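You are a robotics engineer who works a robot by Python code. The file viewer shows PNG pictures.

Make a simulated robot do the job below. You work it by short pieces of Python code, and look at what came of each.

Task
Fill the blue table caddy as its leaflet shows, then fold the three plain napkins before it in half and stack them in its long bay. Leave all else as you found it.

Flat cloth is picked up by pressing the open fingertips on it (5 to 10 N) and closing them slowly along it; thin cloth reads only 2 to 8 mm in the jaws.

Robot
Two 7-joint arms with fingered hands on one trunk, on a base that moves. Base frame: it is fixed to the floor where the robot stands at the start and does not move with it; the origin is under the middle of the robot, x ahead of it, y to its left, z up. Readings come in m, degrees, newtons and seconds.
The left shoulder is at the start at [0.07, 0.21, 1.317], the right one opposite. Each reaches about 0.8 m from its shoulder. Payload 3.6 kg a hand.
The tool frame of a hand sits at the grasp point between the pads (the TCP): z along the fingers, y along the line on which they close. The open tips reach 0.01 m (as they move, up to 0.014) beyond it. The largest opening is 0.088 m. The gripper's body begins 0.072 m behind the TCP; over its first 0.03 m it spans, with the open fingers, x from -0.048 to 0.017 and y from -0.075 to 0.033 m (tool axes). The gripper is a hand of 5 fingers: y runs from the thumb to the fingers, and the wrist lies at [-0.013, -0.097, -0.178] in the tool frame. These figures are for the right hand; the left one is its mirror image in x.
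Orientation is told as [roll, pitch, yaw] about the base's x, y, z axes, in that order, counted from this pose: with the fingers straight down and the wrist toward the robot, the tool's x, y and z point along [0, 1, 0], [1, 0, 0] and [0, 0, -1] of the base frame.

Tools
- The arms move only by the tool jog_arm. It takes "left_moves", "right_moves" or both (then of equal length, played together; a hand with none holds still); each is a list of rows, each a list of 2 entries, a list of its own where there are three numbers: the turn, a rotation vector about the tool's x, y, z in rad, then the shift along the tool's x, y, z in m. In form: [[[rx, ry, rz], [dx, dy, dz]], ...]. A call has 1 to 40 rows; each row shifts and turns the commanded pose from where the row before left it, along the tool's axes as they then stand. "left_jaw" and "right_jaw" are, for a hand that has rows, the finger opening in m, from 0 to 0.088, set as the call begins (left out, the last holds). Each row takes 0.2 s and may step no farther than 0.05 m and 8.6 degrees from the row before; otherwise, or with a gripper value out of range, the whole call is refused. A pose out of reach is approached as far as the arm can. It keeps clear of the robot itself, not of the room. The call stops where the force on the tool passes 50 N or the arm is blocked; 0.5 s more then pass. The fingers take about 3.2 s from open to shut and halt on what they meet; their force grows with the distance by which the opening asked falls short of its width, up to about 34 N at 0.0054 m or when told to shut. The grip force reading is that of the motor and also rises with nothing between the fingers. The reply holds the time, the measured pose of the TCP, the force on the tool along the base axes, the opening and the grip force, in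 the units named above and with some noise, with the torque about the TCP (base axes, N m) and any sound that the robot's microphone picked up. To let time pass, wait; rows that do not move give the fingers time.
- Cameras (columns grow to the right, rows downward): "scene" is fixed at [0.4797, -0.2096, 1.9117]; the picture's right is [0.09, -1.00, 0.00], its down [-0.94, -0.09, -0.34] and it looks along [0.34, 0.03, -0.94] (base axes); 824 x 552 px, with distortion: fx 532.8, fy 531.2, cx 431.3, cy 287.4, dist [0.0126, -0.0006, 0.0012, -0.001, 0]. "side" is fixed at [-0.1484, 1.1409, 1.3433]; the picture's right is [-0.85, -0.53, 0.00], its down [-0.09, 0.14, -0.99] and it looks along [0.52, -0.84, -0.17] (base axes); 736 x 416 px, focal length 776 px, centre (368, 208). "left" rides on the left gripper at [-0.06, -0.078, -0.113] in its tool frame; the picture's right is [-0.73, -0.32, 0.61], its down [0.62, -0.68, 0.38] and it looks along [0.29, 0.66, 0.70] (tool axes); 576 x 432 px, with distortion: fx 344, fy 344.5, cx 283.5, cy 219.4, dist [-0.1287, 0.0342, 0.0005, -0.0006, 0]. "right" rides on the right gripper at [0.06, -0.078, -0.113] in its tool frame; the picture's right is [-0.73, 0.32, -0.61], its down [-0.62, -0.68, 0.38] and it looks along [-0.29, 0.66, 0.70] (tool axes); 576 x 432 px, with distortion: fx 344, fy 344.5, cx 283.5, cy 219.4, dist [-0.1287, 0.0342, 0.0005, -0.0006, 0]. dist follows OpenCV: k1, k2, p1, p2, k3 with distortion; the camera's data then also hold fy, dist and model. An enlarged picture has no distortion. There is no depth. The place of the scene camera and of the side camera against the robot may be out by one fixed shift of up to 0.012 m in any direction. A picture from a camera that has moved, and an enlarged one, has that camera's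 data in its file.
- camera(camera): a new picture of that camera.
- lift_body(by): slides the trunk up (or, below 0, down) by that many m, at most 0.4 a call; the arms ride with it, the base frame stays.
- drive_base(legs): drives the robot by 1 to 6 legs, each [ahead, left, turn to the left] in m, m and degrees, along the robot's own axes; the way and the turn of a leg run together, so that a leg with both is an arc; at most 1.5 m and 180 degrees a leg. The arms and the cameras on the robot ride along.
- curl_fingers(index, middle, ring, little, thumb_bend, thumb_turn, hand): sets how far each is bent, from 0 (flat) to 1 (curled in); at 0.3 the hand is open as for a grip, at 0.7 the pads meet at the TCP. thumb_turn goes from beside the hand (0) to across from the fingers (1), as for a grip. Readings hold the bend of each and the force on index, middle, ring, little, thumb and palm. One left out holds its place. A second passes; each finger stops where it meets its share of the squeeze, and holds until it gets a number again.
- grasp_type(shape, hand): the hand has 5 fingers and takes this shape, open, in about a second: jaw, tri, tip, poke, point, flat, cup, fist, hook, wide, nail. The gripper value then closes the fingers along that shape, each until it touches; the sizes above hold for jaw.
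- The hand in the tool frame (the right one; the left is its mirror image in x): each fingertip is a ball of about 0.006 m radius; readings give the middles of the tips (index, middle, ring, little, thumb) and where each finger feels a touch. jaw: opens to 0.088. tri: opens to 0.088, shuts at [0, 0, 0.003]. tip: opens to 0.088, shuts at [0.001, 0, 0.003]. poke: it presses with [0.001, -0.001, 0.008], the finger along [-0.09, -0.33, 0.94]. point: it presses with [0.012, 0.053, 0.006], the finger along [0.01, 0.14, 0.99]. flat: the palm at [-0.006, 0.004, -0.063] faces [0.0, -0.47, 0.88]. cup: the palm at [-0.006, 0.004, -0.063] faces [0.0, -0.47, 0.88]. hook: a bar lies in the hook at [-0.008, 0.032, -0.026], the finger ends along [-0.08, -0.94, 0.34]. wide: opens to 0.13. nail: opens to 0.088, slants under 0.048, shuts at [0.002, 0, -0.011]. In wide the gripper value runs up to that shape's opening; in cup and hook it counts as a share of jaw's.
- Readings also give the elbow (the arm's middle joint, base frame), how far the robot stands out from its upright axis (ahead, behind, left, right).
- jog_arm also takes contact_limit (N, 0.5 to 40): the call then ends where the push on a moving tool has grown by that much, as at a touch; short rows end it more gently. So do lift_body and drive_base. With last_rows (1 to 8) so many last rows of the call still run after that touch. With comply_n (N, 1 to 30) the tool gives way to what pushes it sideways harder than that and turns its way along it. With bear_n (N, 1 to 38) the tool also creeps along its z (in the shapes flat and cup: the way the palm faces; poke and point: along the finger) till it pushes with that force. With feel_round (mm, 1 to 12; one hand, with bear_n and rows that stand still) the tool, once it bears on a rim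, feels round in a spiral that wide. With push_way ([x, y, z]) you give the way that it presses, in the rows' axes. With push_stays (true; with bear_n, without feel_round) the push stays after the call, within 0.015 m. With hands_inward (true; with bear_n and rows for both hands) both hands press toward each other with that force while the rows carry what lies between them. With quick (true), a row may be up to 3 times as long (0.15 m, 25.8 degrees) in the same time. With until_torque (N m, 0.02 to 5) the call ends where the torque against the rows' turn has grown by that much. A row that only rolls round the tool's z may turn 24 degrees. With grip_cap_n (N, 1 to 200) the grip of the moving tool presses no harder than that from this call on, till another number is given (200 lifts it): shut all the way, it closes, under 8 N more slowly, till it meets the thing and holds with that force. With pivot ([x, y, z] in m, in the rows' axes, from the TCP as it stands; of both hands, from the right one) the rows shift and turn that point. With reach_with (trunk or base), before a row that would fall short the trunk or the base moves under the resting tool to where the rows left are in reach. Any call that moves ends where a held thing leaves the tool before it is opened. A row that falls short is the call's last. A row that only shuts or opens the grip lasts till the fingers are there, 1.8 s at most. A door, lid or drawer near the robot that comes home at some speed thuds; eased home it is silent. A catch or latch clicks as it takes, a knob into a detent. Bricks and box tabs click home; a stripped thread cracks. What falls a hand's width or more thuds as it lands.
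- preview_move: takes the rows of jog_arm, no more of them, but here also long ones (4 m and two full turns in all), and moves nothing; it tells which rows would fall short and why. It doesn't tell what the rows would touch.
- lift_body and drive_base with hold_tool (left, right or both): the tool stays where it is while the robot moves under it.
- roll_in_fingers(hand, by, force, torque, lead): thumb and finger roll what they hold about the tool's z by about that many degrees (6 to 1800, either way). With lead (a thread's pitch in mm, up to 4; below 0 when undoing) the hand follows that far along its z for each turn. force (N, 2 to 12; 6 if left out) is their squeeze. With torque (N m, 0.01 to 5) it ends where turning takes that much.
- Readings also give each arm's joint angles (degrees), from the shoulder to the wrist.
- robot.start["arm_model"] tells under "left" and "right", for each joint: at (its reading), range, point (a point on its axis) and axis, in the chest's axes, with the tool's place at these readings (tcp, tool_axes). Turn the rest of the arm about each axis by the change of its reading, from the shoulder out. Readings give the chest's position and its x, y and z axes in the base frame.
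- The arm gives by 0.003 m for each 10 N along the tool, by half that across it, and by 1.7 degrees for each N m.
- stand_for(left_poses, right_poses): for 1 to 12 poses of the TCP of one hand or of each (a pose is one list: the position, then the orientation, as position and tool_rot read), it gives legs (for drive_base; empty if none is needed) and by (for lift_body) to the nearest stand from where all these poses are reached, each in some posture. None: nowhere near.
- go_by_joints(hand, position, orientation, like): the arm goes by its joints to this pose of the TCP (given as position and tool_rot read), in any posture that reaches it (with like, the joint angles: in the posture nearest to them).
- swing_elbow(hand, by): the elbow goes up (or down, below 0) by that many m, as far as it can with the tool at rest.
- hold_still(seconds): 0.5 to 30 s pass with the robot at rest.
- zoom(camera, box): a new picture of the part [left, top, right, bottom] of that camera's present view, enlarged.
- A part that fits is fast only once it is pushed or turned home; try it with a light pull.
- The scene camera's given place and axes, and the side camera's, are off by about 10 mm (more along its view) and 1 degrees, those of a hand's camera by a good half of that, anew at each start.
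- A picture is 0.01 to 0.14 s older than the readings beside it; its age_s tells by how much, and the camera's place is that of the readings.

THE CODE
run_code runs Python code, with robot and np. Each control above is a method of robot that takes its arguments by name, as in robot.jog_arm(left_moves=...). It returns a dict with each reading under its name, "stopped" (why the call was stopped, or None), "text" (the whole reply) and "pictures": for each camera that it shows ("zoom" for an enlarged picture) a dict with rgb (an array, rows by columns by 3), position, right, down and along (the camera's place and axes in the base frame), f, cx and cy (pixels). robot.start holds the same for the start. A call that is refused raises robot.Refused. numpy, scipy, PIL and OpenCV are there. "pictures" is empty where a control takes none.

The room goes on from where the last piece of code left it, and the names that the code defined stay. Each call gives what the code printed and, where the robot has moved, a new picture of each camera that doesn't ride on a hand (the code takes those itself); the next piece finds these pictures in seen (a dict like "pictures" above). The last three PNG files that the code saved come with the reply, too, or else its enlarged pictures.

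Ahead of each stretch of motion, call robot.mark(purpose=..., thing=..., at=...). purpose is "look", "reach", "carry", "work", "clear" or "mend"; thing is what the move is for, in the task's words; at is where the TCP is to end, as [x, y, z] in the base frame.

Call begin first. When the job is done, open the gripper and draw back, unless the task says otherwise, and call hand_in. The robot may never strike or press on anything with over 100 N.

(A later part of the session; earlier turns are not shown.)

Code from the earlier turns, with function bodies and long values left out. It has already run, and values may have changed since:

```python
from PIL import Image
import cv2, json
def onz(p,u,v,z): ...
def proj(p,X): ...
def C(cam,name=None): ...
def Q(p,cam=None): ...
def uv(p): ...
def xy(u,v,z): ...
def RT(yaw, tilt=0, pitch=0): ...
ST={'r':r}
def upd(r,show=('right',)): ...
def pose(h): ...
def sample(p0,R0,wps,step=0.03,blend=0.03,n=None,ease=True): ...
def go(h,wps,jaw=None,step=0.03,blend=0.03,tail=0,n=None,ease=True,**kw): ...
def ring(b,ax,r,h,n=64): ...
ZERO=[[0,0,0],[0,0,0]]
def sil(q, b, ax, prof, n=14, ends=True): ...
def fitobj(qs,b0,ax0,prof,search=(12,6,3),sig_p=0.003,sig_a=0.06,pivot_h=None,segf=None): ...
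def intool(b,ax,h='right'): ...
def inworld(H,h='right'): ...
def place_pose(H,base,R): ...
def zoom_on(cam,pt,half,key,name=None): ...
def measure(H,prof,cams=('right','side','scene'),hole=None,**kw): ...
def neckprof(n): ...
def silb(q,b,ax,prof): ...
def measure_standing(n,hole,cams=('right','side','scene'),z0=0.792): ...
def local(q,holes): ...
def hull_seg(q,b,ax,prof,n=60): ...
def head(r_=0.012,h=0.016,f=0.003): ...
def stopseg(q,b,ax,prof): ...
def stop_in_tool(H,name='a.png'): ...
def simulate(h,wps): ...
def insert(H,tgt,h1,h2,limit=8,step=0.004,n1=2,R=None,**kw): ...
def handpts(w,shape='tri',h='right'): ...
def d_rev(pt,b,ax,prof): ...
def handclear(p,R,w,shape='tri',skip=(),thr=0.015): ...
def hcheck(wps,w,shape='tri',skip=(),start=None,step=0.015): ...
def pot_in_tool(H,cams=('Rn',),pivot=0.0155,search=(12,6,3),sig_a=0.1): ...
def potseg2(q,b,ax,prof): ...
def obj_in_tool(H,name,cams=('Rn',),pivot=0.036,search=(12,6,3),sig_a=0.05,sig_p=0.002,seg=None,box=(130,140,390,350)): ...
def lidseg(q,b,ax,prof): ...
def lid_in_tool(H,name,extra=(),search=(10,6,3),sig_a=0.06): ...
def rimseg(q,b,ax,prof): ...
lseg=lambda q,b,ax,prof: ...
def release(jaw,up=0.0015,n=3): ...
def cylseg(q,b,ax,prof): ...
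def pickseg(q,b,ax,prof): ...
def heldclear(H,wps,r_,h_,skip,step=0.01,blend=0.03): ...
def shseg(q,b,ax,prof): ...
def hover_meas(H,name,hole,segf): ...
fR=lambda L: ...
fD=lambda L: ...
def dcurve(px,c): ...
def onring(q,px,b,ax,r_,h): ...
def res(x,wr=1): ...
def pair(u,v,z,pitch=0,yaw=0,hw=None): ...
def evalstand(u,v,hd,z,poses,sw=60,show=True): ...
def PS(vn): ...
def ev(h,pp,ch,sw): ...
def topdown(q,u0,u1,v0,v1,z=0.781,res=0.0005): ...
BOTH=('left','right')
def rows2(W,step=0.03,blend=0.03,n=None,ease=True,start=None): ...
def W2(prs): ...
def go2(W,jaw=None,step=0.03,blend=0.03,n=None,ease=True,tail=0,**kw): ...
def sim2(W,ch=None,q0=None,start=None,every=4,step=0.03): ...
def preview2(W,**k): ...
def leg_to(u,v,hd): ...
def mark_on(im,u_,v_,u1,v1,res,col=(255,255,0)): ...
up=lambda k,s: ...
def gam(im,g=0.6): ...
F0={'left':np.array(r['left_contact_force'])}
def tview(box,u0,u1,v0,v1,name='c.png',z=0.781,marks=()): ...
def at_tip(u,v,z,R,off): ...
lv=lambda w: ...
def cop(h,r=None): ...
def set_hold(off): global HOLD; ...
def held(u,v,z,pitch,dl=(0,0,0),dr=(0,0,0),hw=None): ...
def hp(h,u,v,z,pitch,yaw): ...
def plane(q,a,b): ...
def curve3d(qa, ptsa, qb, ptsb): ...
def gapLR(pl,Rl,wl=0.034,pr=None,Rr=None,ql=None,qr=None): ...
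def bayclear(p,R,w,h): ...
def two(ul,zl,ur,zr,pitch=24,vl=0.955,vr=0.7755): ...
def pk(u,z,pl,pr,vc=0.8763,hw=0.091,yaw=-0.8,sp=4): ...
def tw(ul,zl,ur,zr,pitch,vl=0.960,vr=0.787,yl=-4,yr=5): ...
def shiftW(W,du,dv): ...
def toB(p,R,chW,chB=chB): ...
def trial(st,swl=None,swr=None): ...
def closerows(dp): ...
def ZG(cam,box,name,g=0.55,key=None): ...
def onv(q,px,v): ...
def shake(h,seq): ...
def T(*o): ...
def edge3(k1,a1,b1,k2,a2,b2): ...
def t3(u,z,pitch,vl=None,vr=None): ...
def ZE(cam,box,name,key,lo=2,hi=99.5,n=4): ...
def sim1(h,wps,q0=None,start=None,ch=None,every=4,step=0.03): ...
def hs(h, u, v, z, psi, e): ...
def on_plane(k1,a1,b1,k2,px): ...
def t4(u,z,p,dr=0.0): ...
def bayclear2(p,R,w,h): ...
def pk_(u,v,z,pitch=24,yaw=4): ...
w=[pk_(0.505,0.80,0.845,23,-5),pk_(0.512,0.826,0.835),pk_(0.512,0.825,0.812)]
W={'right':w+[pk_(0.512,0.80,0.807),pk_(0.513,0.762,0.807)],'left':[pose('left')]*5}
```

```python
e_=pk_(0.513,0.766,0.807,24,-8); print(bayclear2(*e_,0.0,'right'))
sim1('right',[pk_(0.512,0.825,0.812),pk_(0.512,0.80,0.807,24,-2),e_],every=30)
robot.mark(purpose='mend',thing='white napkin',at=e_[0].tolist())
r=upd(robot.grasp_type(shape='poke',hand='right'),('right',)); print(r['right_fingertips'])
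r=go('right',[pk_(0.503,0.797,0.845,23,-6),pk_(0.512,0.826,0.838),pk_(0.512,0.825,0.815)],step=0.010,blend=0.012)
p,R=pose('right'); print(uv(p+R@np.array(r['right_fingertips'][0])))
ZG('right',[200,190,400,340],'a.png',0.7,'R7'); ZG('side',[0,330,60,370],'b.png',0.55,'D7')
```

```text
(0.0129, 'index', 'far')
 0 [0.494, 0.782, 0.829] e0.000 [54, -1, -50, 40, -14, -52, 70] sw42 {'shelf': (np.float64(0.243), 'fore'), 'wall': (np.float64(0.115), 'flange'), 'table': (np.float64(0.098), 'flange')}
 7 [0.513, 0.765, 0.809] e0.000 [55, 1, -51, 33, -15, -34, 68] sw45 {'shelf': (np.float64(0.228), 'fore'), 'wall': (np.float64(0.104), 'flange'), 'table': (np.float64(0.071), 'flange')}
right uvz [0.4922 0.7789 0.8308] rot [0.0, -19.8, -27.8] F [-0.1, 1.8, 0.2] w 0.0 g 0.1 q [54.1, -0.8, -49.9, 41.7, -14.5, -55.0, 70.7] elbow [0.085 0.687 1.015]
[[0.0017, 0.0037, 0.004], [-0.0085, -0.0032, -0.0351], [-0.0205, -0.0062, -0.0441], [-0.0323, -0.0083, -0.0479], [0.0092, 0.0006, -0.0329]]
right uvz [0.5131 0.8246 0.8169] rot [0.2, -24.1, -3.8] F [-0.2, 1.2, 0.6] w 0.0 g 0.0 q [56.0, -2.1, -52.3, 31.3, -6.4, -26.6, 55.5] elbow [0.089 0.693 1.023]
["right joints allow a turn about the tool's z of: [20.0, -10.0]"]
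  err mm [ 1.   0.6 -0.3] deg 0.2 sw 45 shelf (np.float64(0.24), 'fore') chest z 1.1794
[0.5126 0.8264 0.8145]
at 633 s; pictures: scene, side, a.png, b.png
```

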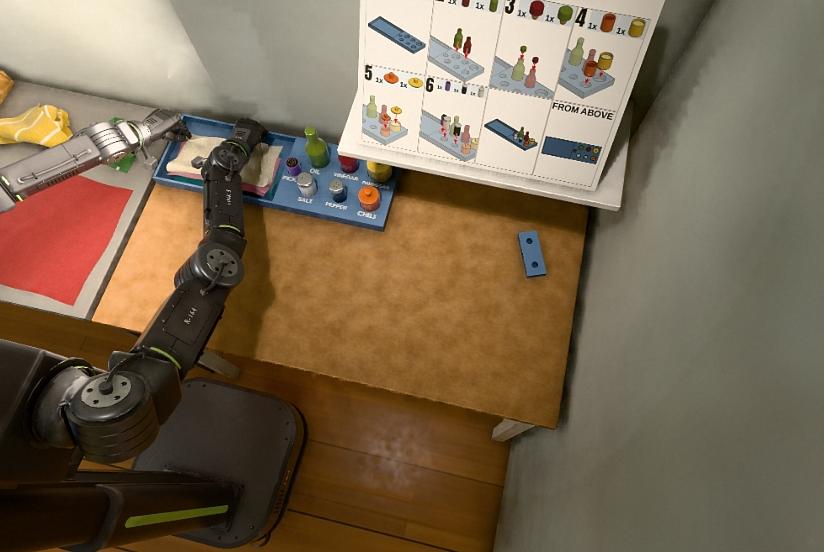

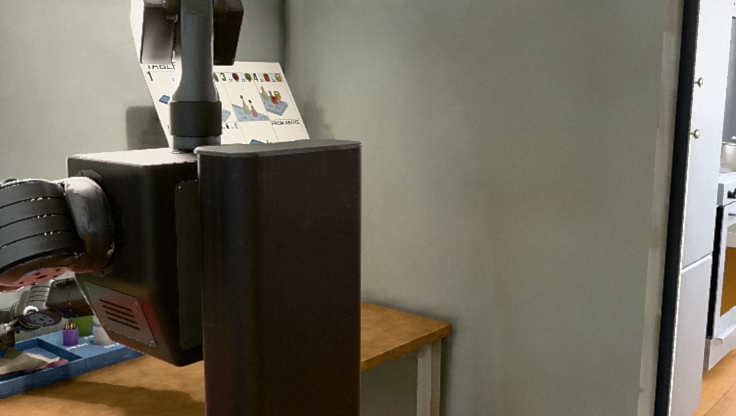

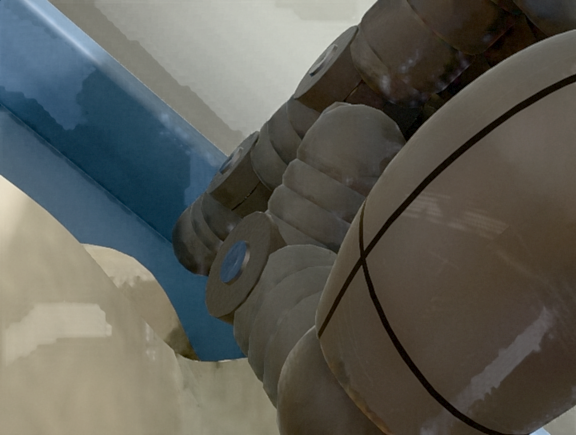

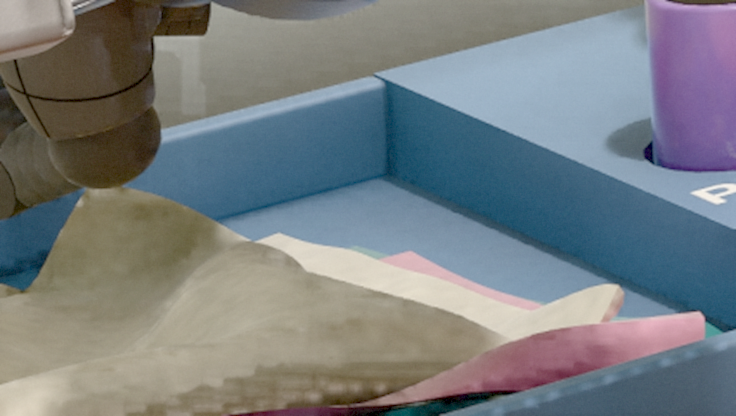

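```python
TIP=np.array(r['right_fingertips'][0])
def pk_(u,v,z,pitch=24,yaw=4):
    R=RT(yaw,0,pitch); return (xy(u,v,z)-R@TIP,R)
r=go('right',[pk_(0.510,0.821,0.8075),pk_(0.510,0.80,0.806,24,-1),pk_(0.512,0.768,0.806,24,-8)],step=0.006,blend=0.006)
ZG('right',[100,190,400,415],'a.png',0.7,'R7'); ZG('side',[0,330,60,370],'b.png',0.55,'D7'); ZG('scene',[195,110,305,200],'c.png',0.6,'S6')
```

```text
right uvz [0.5112 0.7655 0.8086] rot [0.1, -24.2, -15.7] F [0.6, 1.7, 0.4] w 0.0 g 0.0 q [54.1, 2.6, -53.7, 36.2, -13.5, -35.9, 68.9] elbow [0.085 0.67  1.013]
["right joints allow a turn about the tool's z of: [20.0, -30.0]"]
  err mm [-1.  -0.7  0.2] deg 0.2 sw 47 shelf (np.float64(0.228), 'fore') chest z 1.179
at 637 s; pictures: scene, side, a.png, b.png, c.png
```

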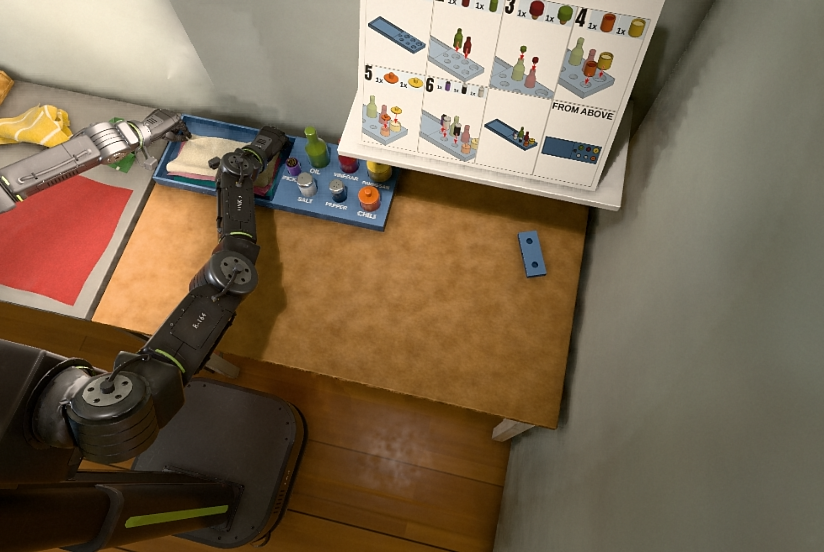

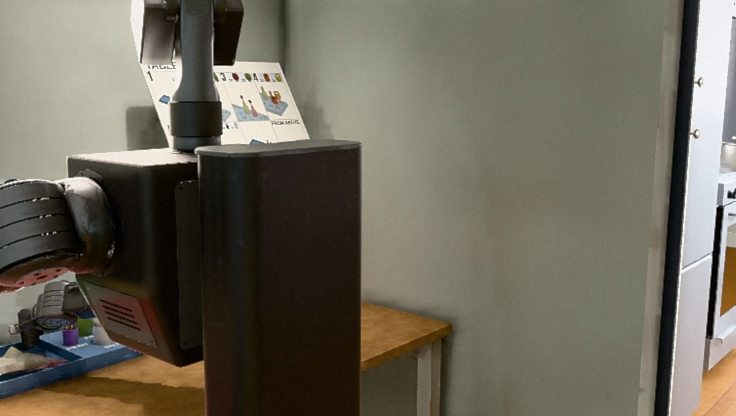

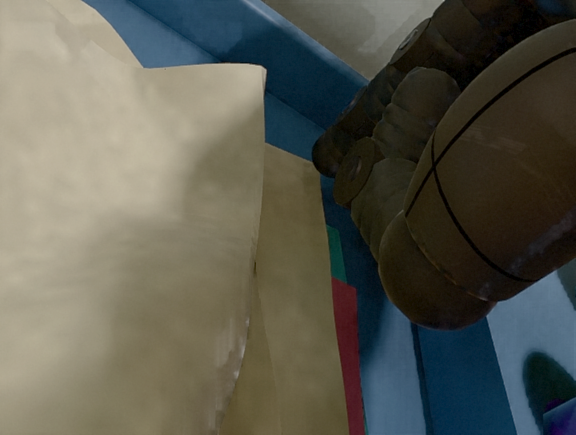

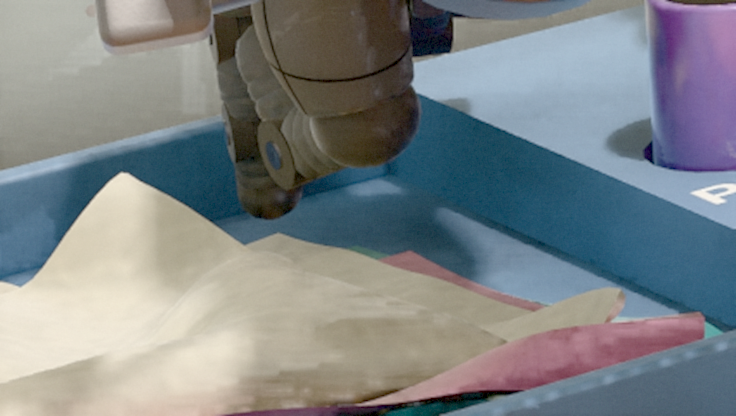

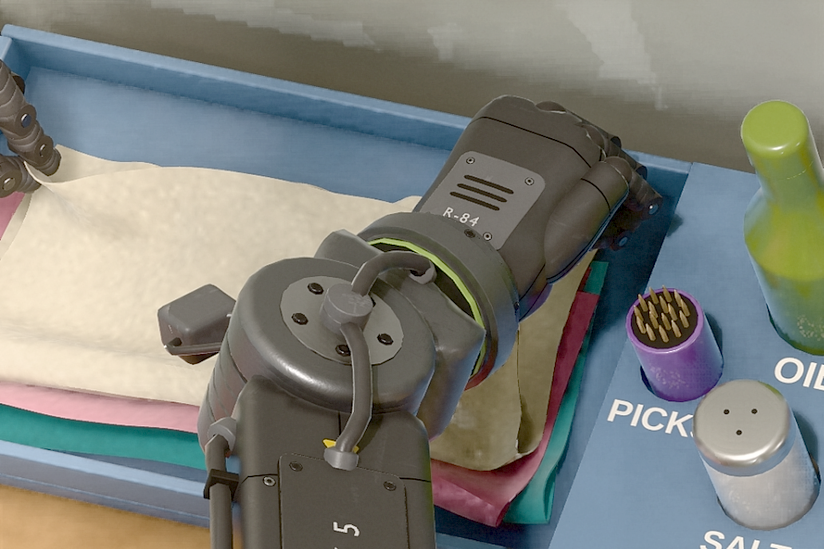

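```python
w=[pk_(0.505,0.77,0.86,24,0),hp('right',0.455,0.755,0.905,28,38)]
sim1('right',w,every=30); print(min(bayclear2(p_,R_,0.03,'right') for p_,R_ in sample(*pose('right'),w,0.01,0.03,None,True)))
robot.mark(purpose='look',thing='white napkin',at=w[-1][0].tolist())
r=go('right',w,step=0.02)
ZG('scene',[225,120,295,175],'a.png',0.7,'S6'); ZG('right',[0,0,576,432],'b.png',0.7,'R5'); ZG('side',[0,330,60,370],'c.png',0.55,'D7')
```

```text
0 [0.51, 0.766, 0.817] e0.000 [54, 4, -54, 39, -11, -36, 66] sw48 {'shelf': (np.float64(0.222), 'fore'), 'wall': (np.float64(0.107), 'flange'), 'table': (np.float64(0.079), 'flange')}
 9 [0.455, 0.755, 0.905] e0.000 [68, 35, -83, 68, 94, -14, -20] sw85 {'shelf': (np.float64(0.089), 'fore'), 'wall': (np.float64(0.136), 'flange'), 'table': (np.float64(0.16), 'flange')}
(0.0042, 'index', 'far')
right uvz [0.4545 0.7547 0.906 ] rot [-0.1, -27.8, 30.2] F [0.2, 0.0, 0.1] w 0.0 g 0.1 q [67.6, 35.1, -81.6, 69.4, 89.2, -14.9, -16.2] elbow [0.073 0.508 1.082]
["right joints allow a turn about the tool's z of: [0.0, 0.0]"]
  err mm [-0.5 -0.3  1. ] deg 0.3 sw 84 shelf (np.float64(0.09), 'fore') chest z 1.1799
at 640 s; pictures: scene, side, a.png, b.png, c.png
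```

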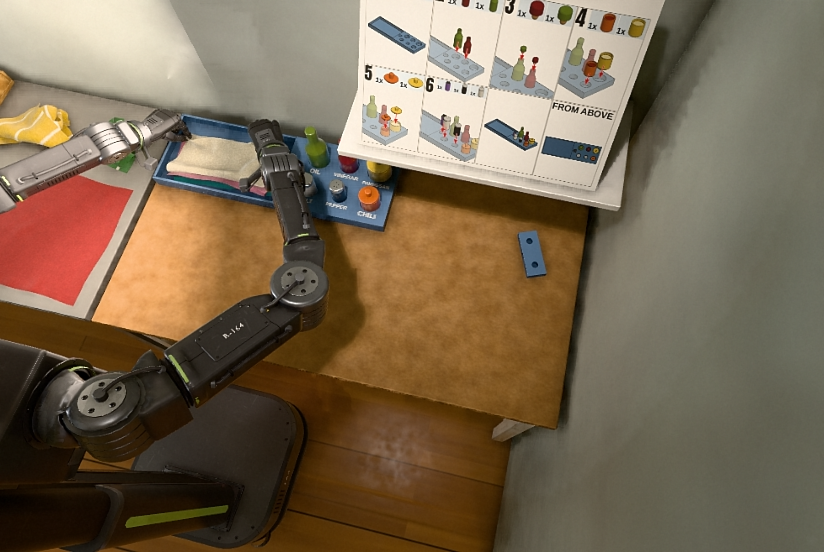

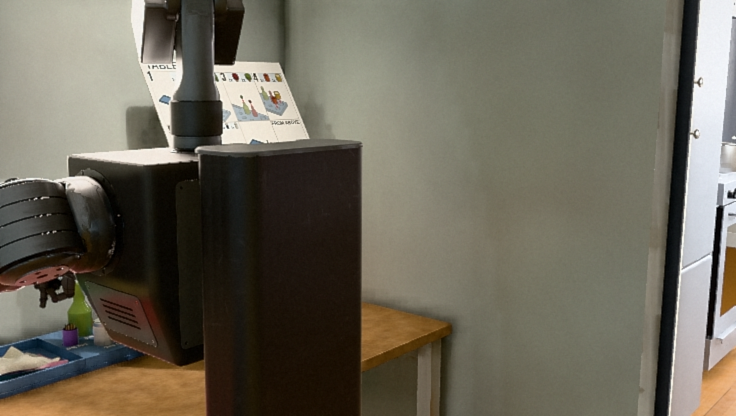

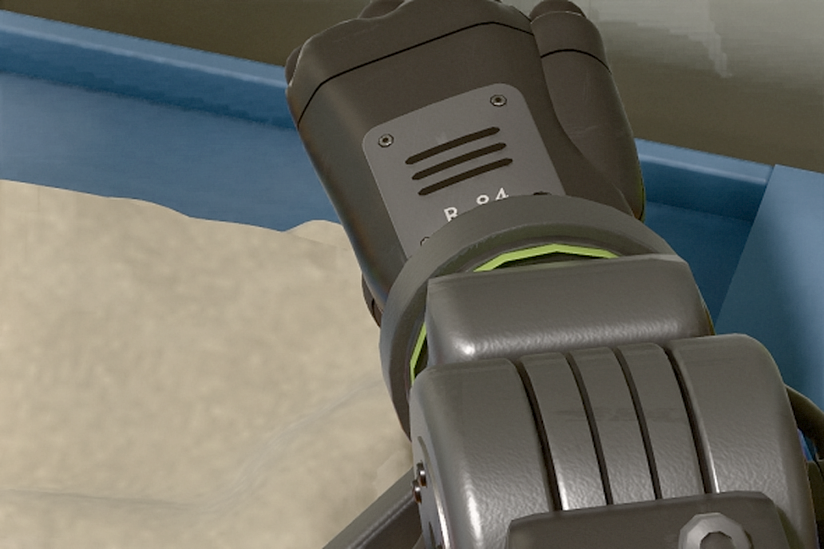

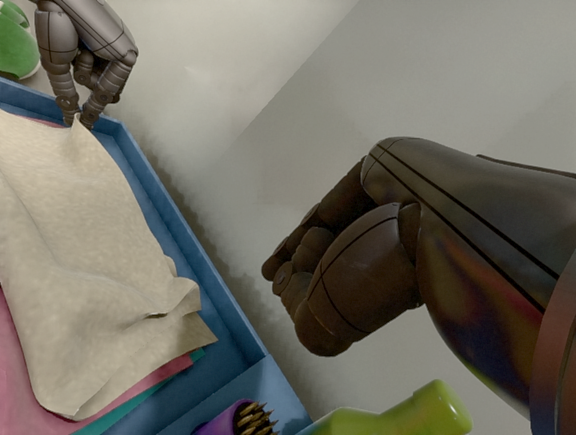

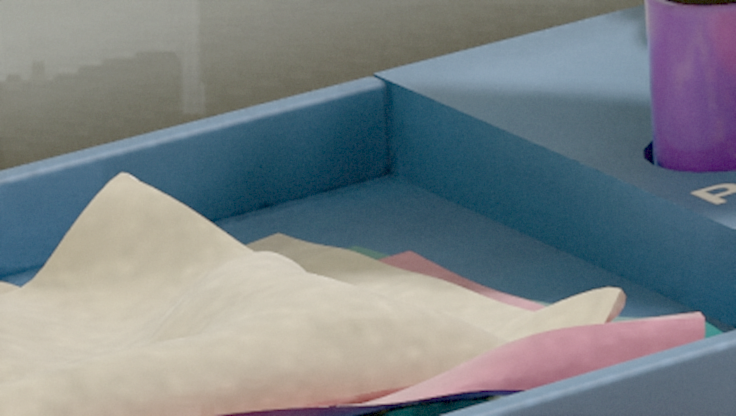

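```python
ZG('right',[110,245,230,350],'a.png',1.1,'R7'); ZG('right',[0,230,250,425],'b.png',1.0,'R8'); ZG('right',[140,268,210,328],'c.png',1.2,'R9')
```

```text
at 640 s; pictures: a.png, b.png, c.png
```

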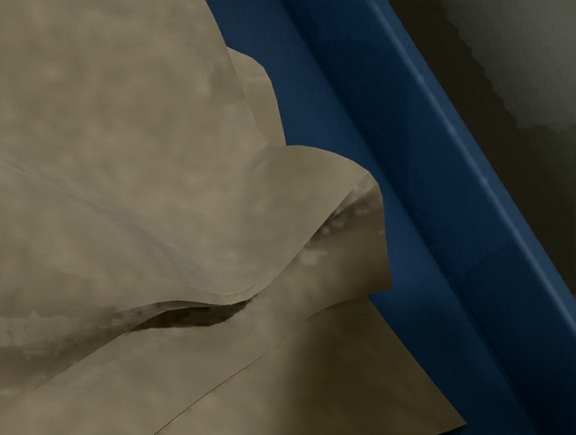

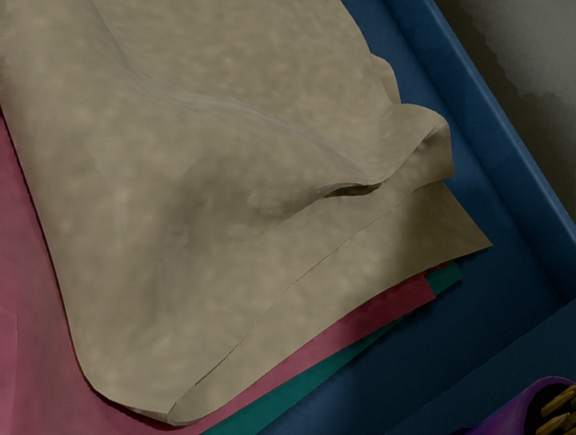

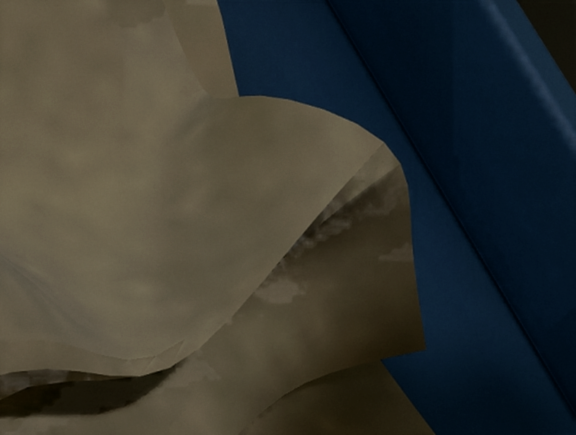

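```python
for n,k,px in [('tip','R9',(425,350)),('B','R7',(467,425)),('side1','R7',(310,320)),('side2','R7',(270,352)),('side3','R7',(160,432)),('side4','R8',(240,345)),('foot1','R7',(300,280)),('foot2','R7',(240,315)),('foot3','R7',(130,330)),('lowedge','R7',(370,297)),('teal','R8',(463,281)),('pink','R8',(436,301))]:
    print(n,[uv(onz(Q(k),*px,z)).round(4).tolist() for z in (0.795,0.80,0.805)])
T(('R9',385,145),('D7',123,173)); T(('R7',467,425),('D7',279,234))
im,uu,vv=topdown(Q('R5'),0.38,0.55,0.73,0.90,z=0.80,res=0.0003)
for u_ in np.arange(0.40,0.55,0.02): y=int((0.55-u_)/0.0003); cv2.line(im,(0,y),(10,y),(255,255,255),1); cv2.putText(im,'%.2f'%u_,(12,y+4),0,0.35,(255,255,255))
for v_ in np.arange(0.74,0.90,0.02): x=int((0.90-v_)/0.0003); cv2.line(im,(x,0),(x,10),(255,255,255),1); cv2.putText(im,'%.2f'%v_,(x-12,22),0,0.35,(255,255,255))
Image.fromarray((np.clip((im/255.)**0.7,0,1)*255).astype(np.uint8)).save('a.png')
```

```text
tip [[0.5215, 0.7882, 0.795], [0.5158, 0.7863, 0.8], [0.51, 0.7845, 0.805]]
B [[0.5208, 0.7594, 0.795], [0.5151, 0.7584, 0.8], [0.5093, 0.7573, 0.805]]
side1 [[0.5001, 0.7875, 0.795], [0.4949, 0.7856, 0.8], [0.4898, 0.7838, 0.805]]
side2 [[0.489, 0.7843, 0.795], [0.4842, 0.7825, 0.8], [0.4794, 0.7808, 0.805]]
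side3 [[0.464, 0.778, 0.795], [0.4599, 0.7764, 0.8], [0.4558, 0.7749, 0.805]]
side4 [[0.4292, 0.7643, 0.795], [0.4261, 0.7631, 0.8], [0.423, 0.7619, 0.805]]
foot1 [[0.5025, 0.7951, 0.795], [0.4973, 0.793, 0.8], [0.4921, 0.791, 0.805]]
foot2 [[0.4871, 0.792, 0.795], [0.4824, 0.79, 0.8], [0.4776, 0.788, 0.805]]
foot3 [[0.4671, 0.7948, 0.795], [0.4629, 0.7927, 0.8], [0.4587, 0.7906, 0.805]]
lowedge [[0.5155, 0.7882, 0.795], [0.5099, 0.7863, 0.8], [0.5043, 0.7844, 0.805]]
teal [[0.5005, 0.7534, 0.795], [0.4953, 0.7525, 0.8], [0.4902, 0.7516, 0.805]]
pink [[0.4869, 0.7518, 0.795], [0.4822, 0.7509, 0.8], [0.4774, 0.7501, 0.805]]
[0.5024 0.8003 0.8201] [0.0002 0.0002]
[0.5248 0.7602 0.7917] [0.0002 0.0002]
at 640 s; pictures: a.png
```

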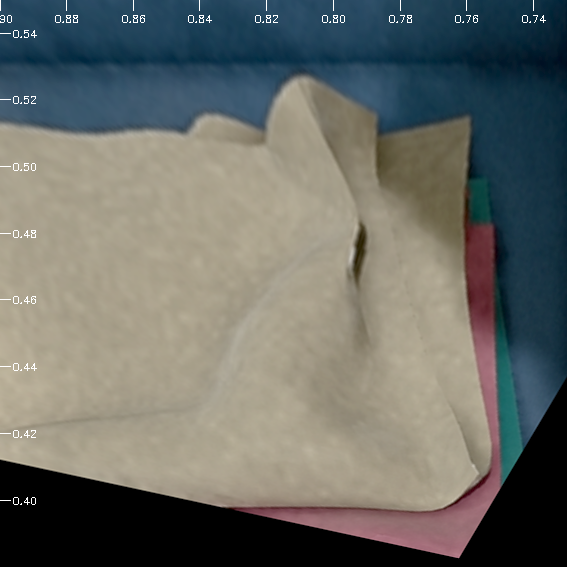

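```python
W={'left':[hp('left',0.480,0.980,0.820,18,-20),hp('left',0.484,0.979,0.815,18,-20)],
   'right':[pk_(0.492,0.778,0.86,24,8),pk_(0.500,0.7895,0.818,22,-4)]}
sim2(W,step=0.02,every=30)
robot.mark(purpose='work',thing='white napkin',at=pk_(0.50,0.758,0.806,22,-4)[0].tolist())
r=go2(W,step=0.016,tail=2)
for h in BOTH: F0[h]=np.array(r[h+'_contact_force'])
r=upd(robot.jog_arm(left_moves=[ZERO]*6,bear_n=4,push_stays=True),('left',)); print(np.array(r['left_contact_force'])-F0['left'])
p,R=pose('right'); print('right tip',uv(p+R@np.array(r['right_fingertips'][0])))
ZG('right',[160,200,400,380],'a.png',0.6,'R7'); ZG('side',[0,330,60,370],'b.png',0.55,'D7'); ZG('left',[170,200,450,410],'c.png',0.7,'L5')
```

```text
0 | l [0.48, 0.98, 0.82] e0.000 [60, 23, -75, 56, 39, -25, 33] sw75 wall0.12 sh0.47 | r [0.46, 0.76, 0.9] e0.000 [68, 34, -83, 69, 86, -14, -12] sw85 wall0.14 sh0.09 gap0.197
11 | l [0.48, 0.98, 0.81] e0.000 [61, 20, -77, 50, 43, -22, 29] sw76 wall0.11 sh0.47 | r [0.5, 0.79, 0.82] e0.000 [54, 4, -56, 43, -5, -39, 62] sw49 wall0.11 sh0.22 gap0.061
left uvz [0.4839 0.9795 0.8149] rot [-0.2, -17.7, -27.8] F [-0.3, -0.2, -0.1] w 0.0 g 10.1 q [61.3, 20.8, -76.9, 51.4, 43.8, -22.6, 28.5] elbow [0.095 1.163 1.043]
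right uvz [0.5006 0.7885 0.8195] rot [0.2, -22.0, -11.6] F [0.1, 1.6, 0.1] w 0.0 g 0.1 q [54.5, 5.3, -58.0, 44.0, -4.1, -39.4, 63.2] elbow [0.085 0.657 1.013]
["left joints allow a turn about the tool's z of: [0.0, -80.0]", "right joints allow a turn about the tool's z of: [30.0, -30.0]"]
   left err mm [-0.1  0.5 -0.1] deg 0.4 sw 76
   right err mm [ 0.1  0.8 -0.9] deg 0.3 sw 52
   chest [-0.2373  0.8745  1.1792]
left uvz [0.4869 0.9784 0.8075] rot [-0.3, -17.7, -27.8] F [-0.8, 0.9, 2.2] w 0.0 g 10.3 q [61.4, 19.1, -77.7, 47.8, 46.3, -20.6, 26.1] elbow [0.098 1.154 1.041]
["left joints allow a turn about the tool's z of: [0.0, -70.0]"]
[-0.5  1.1  2.3]
right tip [0.4999 0.7904 0.8174]
at 645 s; pictures: scene, side, a.png, b.png, c.png
```

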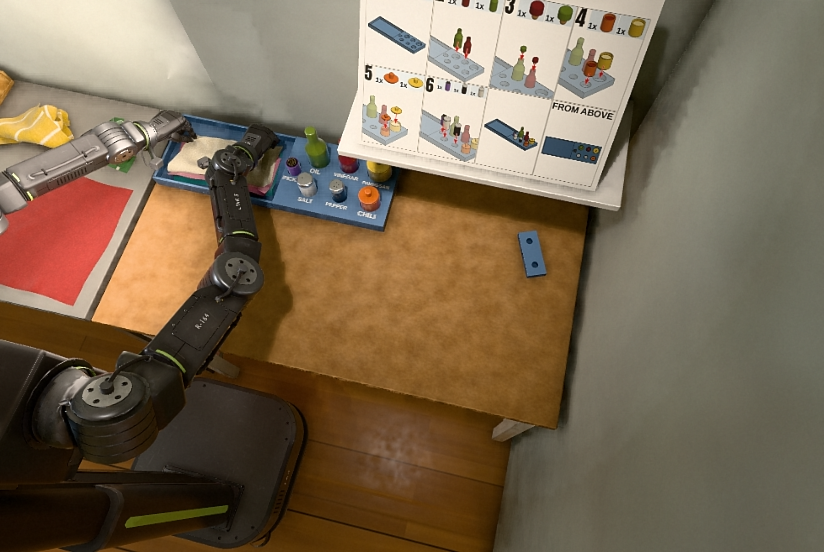

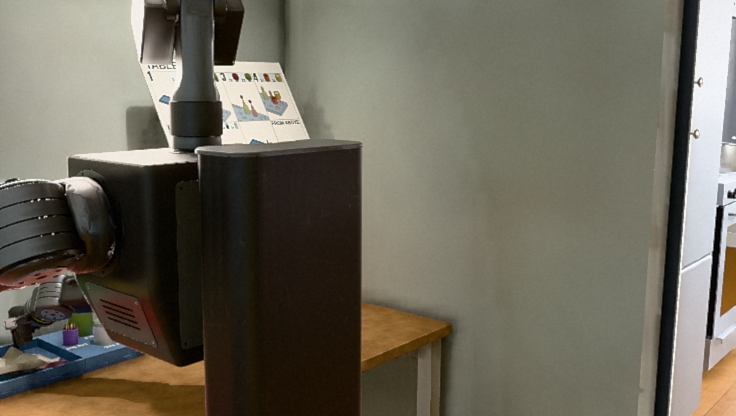

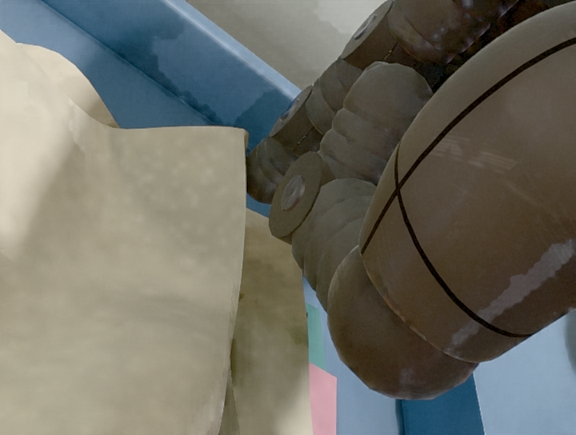

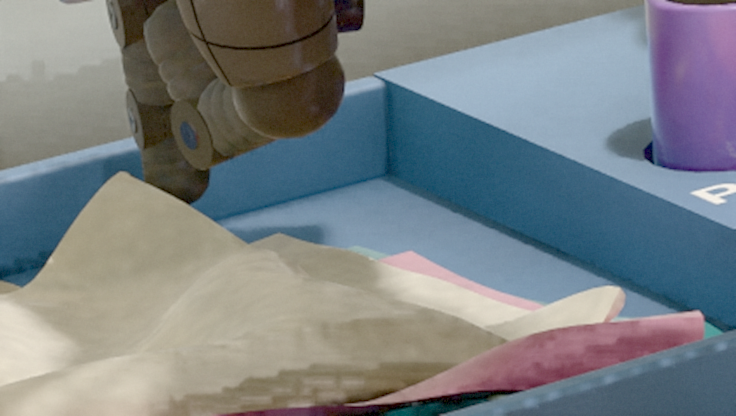

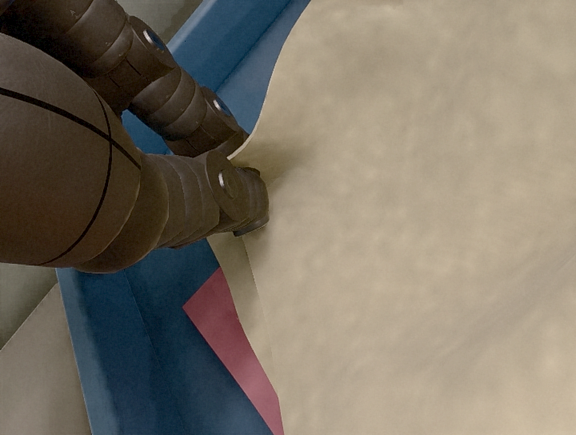

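```python
import inspect
print(F0)
print(ST['r'].get('text'))
C('right','a.png'); C('left','b.png')
tview([150,100,320,214],0.33,0.57,0.69,1.05,'c.png',z=0.80)
```

```text
{'left': array([-0.3, -0.2, -0.1]), 'right': array([0.1, 1.6, 0.1])}
clock: 645.0
left_position: [1.2084, 0.4471, 0.8075]
left_tool_rot: [-0.3, -17.7, -27.8]
left_contact_force: [-0.8, 0.9, 2.2]
left_mean force: [-0.04, 0.4, 0.13]
left_still pressing with: 4
left_moment: [-0.07, -0.03, -0.02]
left_gripper_width: 0.0
left_gripper_force: 10.3
left_shape: tip
left_bend: [0.69, 1.0, 1.0, 1.0, 0.7, 1.0]
left_finger forces: [0.0, 0.1, 0.0, 0.0, 0.1, 0.0]
left_fingertips: [[-0.0019, 0.0029, 0.0035], [0.007, -0.0027, -0.0488], [0.0209, -0.0044, -0.055], [0.0312, -0.0041, -0.0588], [0.0017, -0.005, 0.0025]]
left_joint angles: [61.4, 19.1, -77.7, 47.8, 46.3, -20.6, 26.1]
left_elbow: [0.846, 0.673, 1.041]
right_position: [1.1963, 0.2572, 0.8198]
right_tool_rot: [0.2, -22.1, -11.6]
right_contact_force: [0.4, 1.4, 0.3]
right_mean force: [0.23, 1.42, 0.2]
right_moment: [-0.11, 0.07, -0.12]
right_gripper_width: 0.0
right_gripper_force: 0.0
right_shape: poke
right_bend: [0.71, 0.93, 0.95, 0.96, 1.0, 1.0]
right_finger forces: [0.0, 0.1, 0.0, 0.1, 0.0, 0.0]
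right_fingertips: [[0.0018, -0.0014, 0.002], [-0.008, -0.0037, -0.0393], [-0.0204, -0.0052, -0.047], [-0.0312, -0.0084, -0.0525], [0.0052, -0.0028, -0.0333]]
right_joint angles: [54.5, 5.2, -58.1, 43.9, -4.1, -39.3, 63.2]
right_elbow: [0.767, 0.182, 1.013]
left joints allow a turn about the tool's z of: [0.0, -70.0]
trunk travel left (down, up): [-0.715, 0.225]
robot x, y, heading: [0.471, 0.4455, -8.4]
stands out: [0.77, 0.27, 0.36, 0.29]
chest position: [0.4761, 0.4413, 1.1793]
chest axes: [[0.9893, -0.1459, -0.0033], [0.1459, 0.9893, -0.0003], [0.0033, -0.0002, 1.0]]
at 645 s; pictures: a.png, b.png, c.png
```

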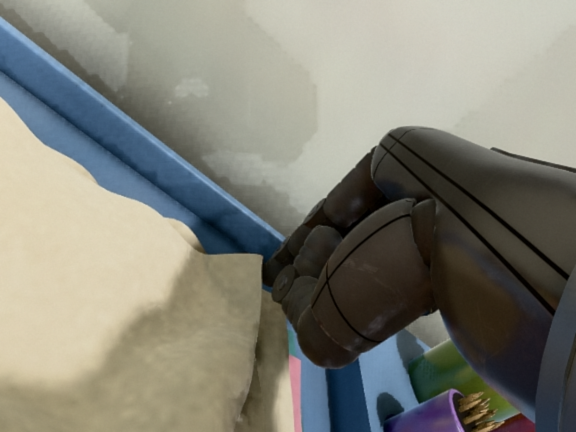

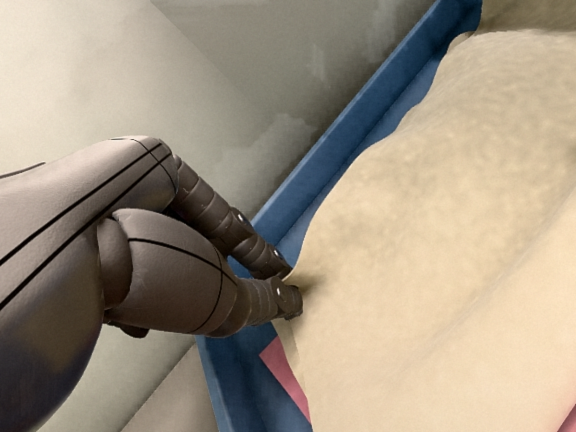

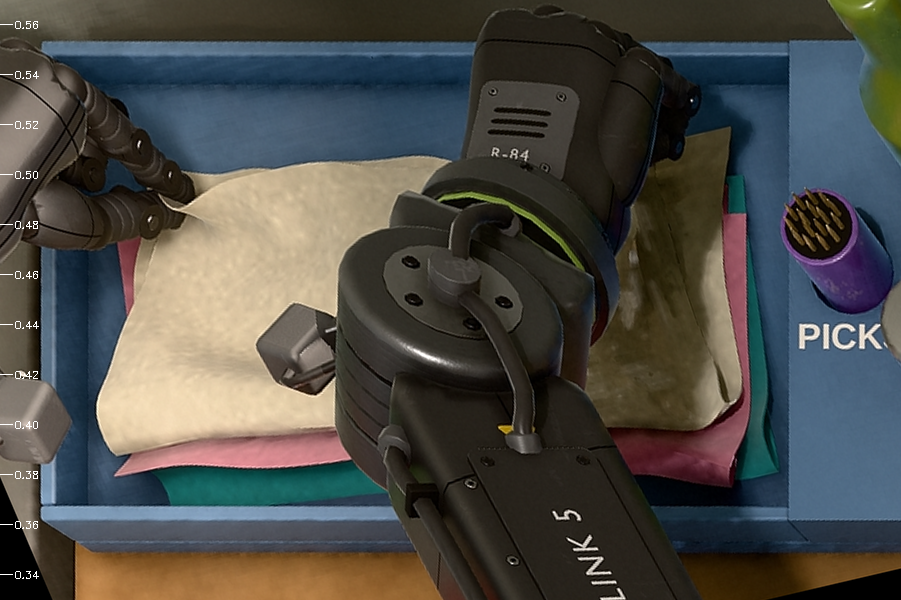

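```python
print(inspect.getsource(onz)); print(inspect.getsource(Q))
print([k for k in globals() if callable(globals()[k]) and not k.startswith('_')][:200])
p=ZG('right',[160,190,360,400],'a.png',0.6,'R1')
```

```text
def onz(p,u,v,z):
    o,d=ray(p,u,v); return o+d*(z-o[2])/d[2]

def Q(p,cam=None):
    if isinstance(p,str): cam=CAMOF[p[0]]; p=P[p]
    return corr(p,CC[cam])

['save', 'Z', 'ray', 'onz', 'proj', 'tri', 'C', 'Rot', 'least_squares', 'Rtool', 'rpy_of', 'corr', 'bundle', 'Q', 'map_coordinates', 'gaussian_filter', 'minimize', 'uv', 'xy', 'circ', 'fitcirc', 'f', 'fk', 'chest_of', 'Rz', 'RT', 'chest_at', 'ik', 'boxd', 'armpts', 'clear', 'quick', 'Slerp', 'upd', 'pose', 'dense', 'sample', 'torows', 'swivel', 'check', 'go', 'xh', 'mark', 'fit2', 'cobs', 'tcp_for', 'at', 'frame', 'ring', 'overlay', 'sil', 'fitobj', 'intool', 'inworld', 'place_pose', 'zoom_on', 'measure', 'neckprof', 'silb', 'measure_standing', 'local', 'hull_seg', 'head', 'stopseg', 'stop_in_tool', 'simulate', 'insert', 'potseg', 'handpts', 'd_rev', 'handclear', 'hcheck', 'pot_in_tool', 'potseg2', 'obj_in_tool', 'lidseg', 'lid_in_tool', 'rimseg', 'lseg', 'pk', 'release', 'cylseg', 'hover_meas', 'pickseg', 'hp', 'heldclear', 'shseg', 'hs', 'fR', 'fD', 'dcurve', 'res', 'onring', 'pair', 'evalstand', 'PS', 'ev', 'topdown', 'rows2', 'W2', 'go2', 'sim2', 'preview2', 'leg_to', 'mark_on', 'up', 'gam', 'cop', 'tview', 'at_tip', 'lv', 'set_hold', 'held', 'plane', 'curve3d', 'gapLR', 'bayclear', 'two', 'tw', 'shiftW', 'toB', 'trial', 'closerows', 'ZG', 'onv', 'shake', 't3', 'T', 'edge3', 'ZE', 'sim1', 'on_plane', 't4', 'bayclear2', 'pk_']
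at 645 s; pictures: a.png
```

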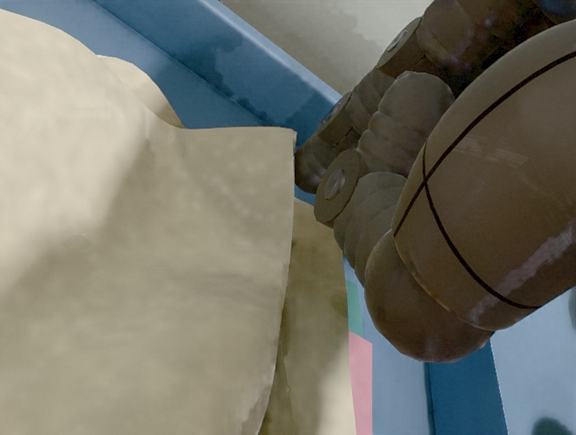

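```python
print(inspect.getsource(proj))
p,R=pose('right'); tip=p+R@TIP; print(uv(tip),TIP)
q=ZG('right',[230,225,310,305],'a.png',0.6,'R2')
im=np.array(Image.open('a.png')).copy()
for X,c in [(tip,(255,0,0)),(xy(0.5,0.79,0.80),(0,255,0)),(xy(0.516,0.786,0.80),(0,0,255)),(xy(0.502,0.8,0.82),(255,255,0))]:
    x=proj(Q('R2'),X); print(x); cv2.circle(im,(int(x[0]),int(x[1])),4,c,-1)
Image.fromarray(im).save('a.png')
print(uv(Q('R2')['position']))
ZG('left',[420,0,576,117],'b.png',0.7,'L2')
ZG('side',[430,130,700,330],'c.png',0.7,'D2')
```

```text
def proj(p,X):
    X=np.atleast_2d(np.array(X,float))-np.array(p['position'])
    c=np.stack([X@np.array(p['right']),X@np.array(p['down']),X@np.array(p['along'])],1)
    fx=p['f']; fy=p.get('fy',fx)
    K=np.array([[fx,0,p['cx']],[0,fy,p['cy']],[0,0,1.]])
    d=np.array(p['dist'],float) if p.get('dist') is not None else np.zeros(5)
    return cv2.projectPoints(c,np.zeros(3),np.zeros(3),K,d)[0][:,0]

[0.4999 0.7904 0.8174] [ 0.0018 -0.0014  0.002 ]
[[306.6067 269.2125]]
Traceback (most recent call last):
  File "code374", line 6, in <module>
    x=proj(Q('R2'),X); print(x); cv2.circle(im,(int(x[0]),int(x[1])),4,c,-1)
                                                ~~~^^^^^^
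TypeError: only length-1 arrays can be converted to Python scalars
at 645 s; pictures: a.png
```

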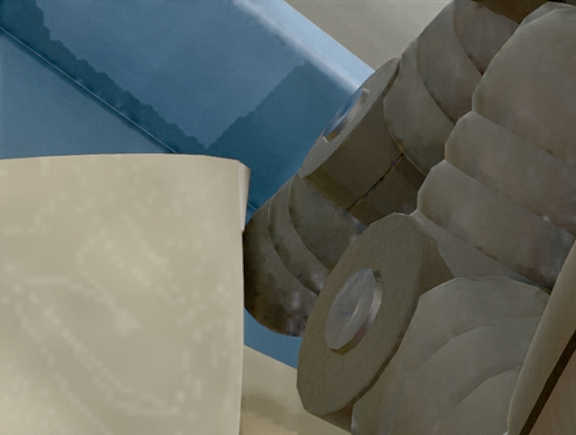

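```python
print(uv(Q('R1')['position']))
q=ZG('right',[160,190,360,400],'a.png',0.6,'R1')
im=np.array(Image.open('a.png')).copy()
for X,c in [(tip,(255,0,0)),(xy(0.5,0.79,0.80),(0,255,0)),(xy(0.516,0.786,0.80),(0,0,255)),(xy(0.502,0.8,0.82),(255,255,0)),(xy(0.522,0.76,0.797),(255,0,255)),(xy(0.47,0.79,0.80),(0,255,255))]:
    x=proj(Q('R1'),X)[0]; print(x); cv2.circle(im,(int(x[0]),int(x[1])),4,c,-1)
Image.fromarray(im).save('a.png')
ZG('left',[420,0,576,117],'b.png',0.7,'L2')
x=proj(Q(C('scene'),'scene'),xy(0.48,0.785,0.805))[0]; print(x)
ZG('scene',[int(x[0]-30),int(x[1]-25),int(x[0]+30),int(x[1]+25)],'c.png',0.6,'S2')
```

```text
[0.387  0.8531 0.8945]
[317.2885 169.3426]
[267.5248 212.0062]
[286.5708 173.9728]
[292.3734 132.5787]
[353.5585 215.2162]
[250.9272 325.2822]
[266.7882 156.1271]
at 645 s; pictures: a.png, b.png, c.png
```

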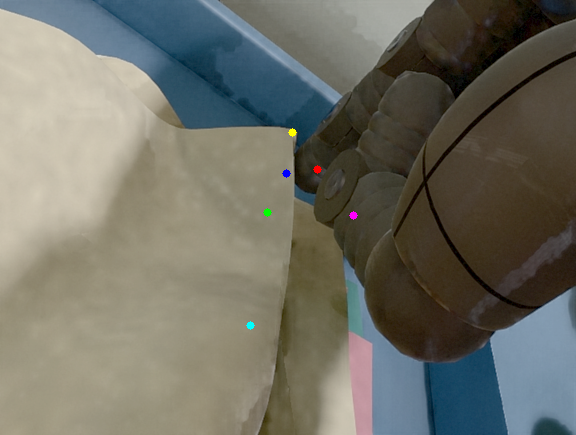

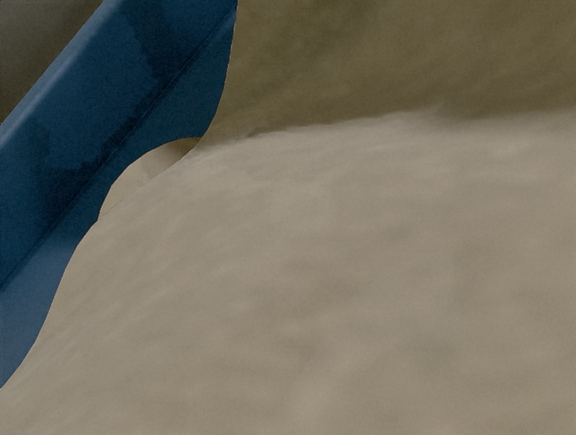

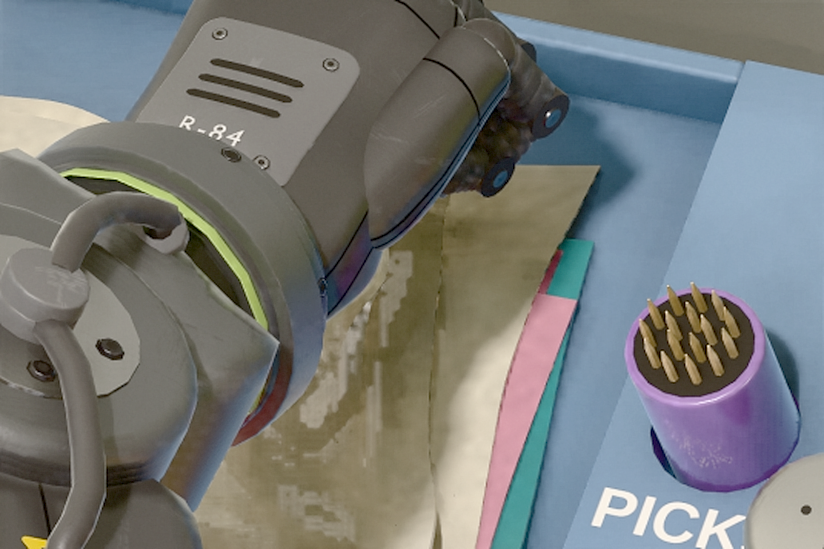

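```python
robot.mark(purpose='work',thing='white napkin (smooth its corner)',at=list(pk_(0.503,0.758,0.803,22,-6)[0]))
r=go('right',[pk_(0.500,0.7904,0.8075,22,-4)],step=0.006,tail=2,bear_n=3)
p,R=pose('right'); print(uv(p+R@TIP))
ZG('right',[160,190,360,400],'a.png',0.6,'R1')
```

```text
right uvz [0.5006 0.788  0.8032] rot [0.2, -22.1, -11.6] F [0.1, 1.2, 0.0] w 0.0 g 0.0 q [54.3, 3.3, -58.1, 38.7, -6.5, -35.7, 65.2] elbow [0.085 0.668 1.012]
["right joints allow a turn about the tool's z of: [20.0, -20.0]"]
  err mm [ 0.2 -0.6 -6.7] deg 0.3 sw 51 shelf (np.float64(0.23), 'fore') chest z 1.1793
[0.5002 0.7898 0.8008]
at 647 s; pictures: scene, side, a.png
```

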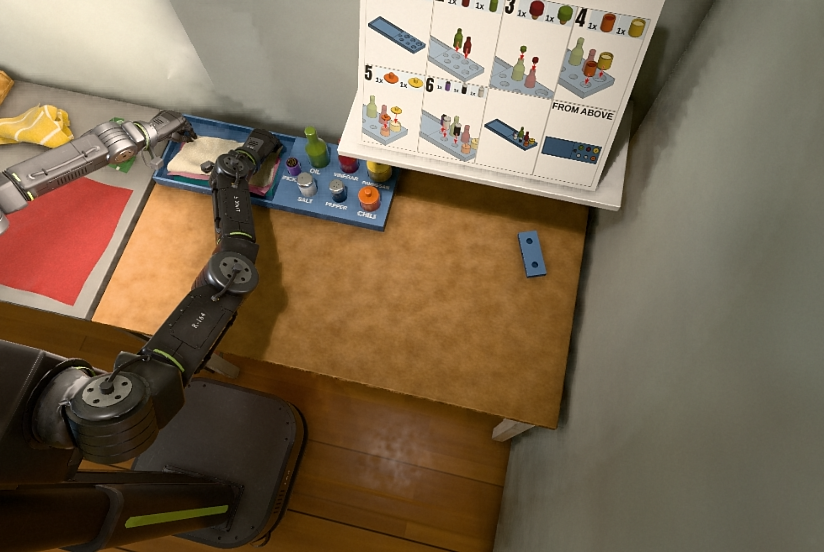

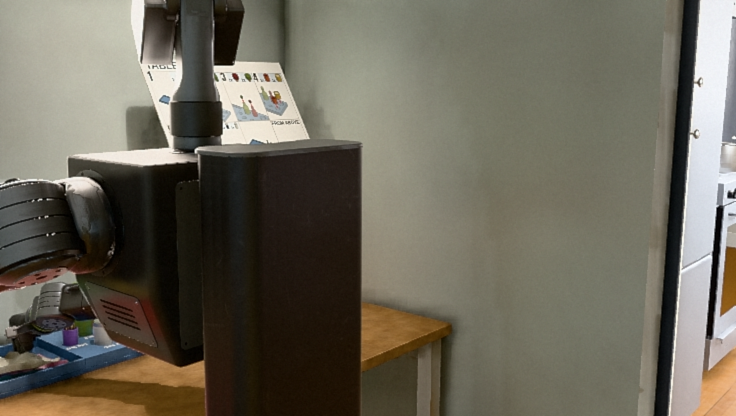

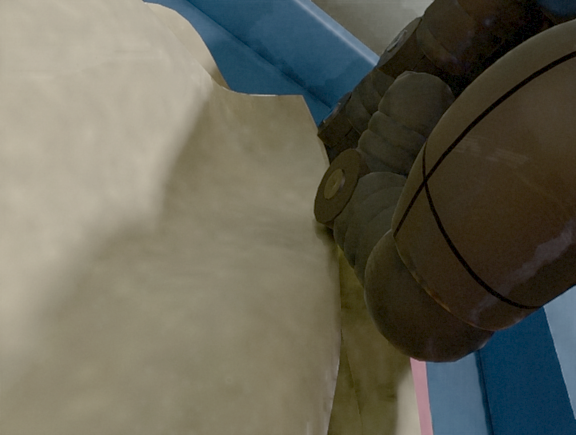

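```python
print(ST['r']['text'])
x=proj(Q(C('scene'),'scene'),xy(0.48,0.785,0.805))[0]
ZG('scene',[int(x[0]-30),int(x[1]-25),int(x[0]+30),int(x[1]+25)],'c.png',0.6,'S2')
```

```text
clock: 646.9
left_position: [1.2087, 0.4469, 0.8072]
left_tool_rot: [-0.2, -17.7, -27.8]
left_contact_force: [-1.1, 1.0, 4.2]
left_mean force: [-0.99, 1.02, 3.69]
left_still pressing with: 4
left_moment: [-0.02, 0.01, -0.02]
left_gripper_width: 0.0
left_gripper_force: 10.0
left_shape: tip
left_bend: [0.69, 1.0, 1.0, 1.0, 0.7, 1.0]
left_finger forces: [0.0, 0.0, 0.1, 0.0, 0.1, 0.1]
left_fingertips: [[-0.0019, 0.0029, 0.0035], [0.007, -0.0027, -0.0488], [0.0209, -0.0044, -0.055], [0.0312, -0.0041, -0.0588], [0.0017, -0.005, 0.0025]]
left_joint angles: [61.4, 18.9, -77.7, 47.5, 46.4, -20.6, 25.9]
left_elbow: [0.846, 0.672, 1.041]
right_position: [1.1965, 0.2566, 0.8032]
right_tool_rot: [0.2, -22.1, -11.6]
right_contact_force: [0.1, 1.2, 0.0]
right_mean force: [-0.12, 1.22, -0.04]
right_moment: [-0.07, 0.0, -0.09]
right_gripper_width: 0.0
right_gripper_force: 0.0
right_shape: poke
right_bend: [0.71, 0.93, 0.95, 0.96, 1.0, 1.0]
right_finger forces: [0.0, 0.0, 0.0, 0.0, 0.1, 0.0]
right_fingertips: [[0.0018, -0.0014, 0.002], [-0.008, -0.0037, -0.0393], [-0.0204, -0.0052, -0.047], [-0.0312, -0.0084, -0.0525], [0.0052, -0.0028, -0.0333]]
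right_joint angles: [54.3, 3.3, -58.1, 38.7, -6.5, -35.7, 65.2]
right_elbow: [0.768, 0.193, 1.012]
right joints allow a turn about the tool's z of: [20.0, -20.0]
trunk travel left (down, up): [-0.715, 0.225]
robot x, y, heading: [0.471, 0.4455, -8.4]
stands out: [0.77, 0.27, 0.35, 0.28]
chest position: [0.4759, 0.4413, 1.1793]
chest axes: [[0.9893, -0.1459, -0.0031], [0.1459, 0.9893, -0.0003], [0.0031, -0.0001, 1.0]]
at 647 s; pictures: c.png
```

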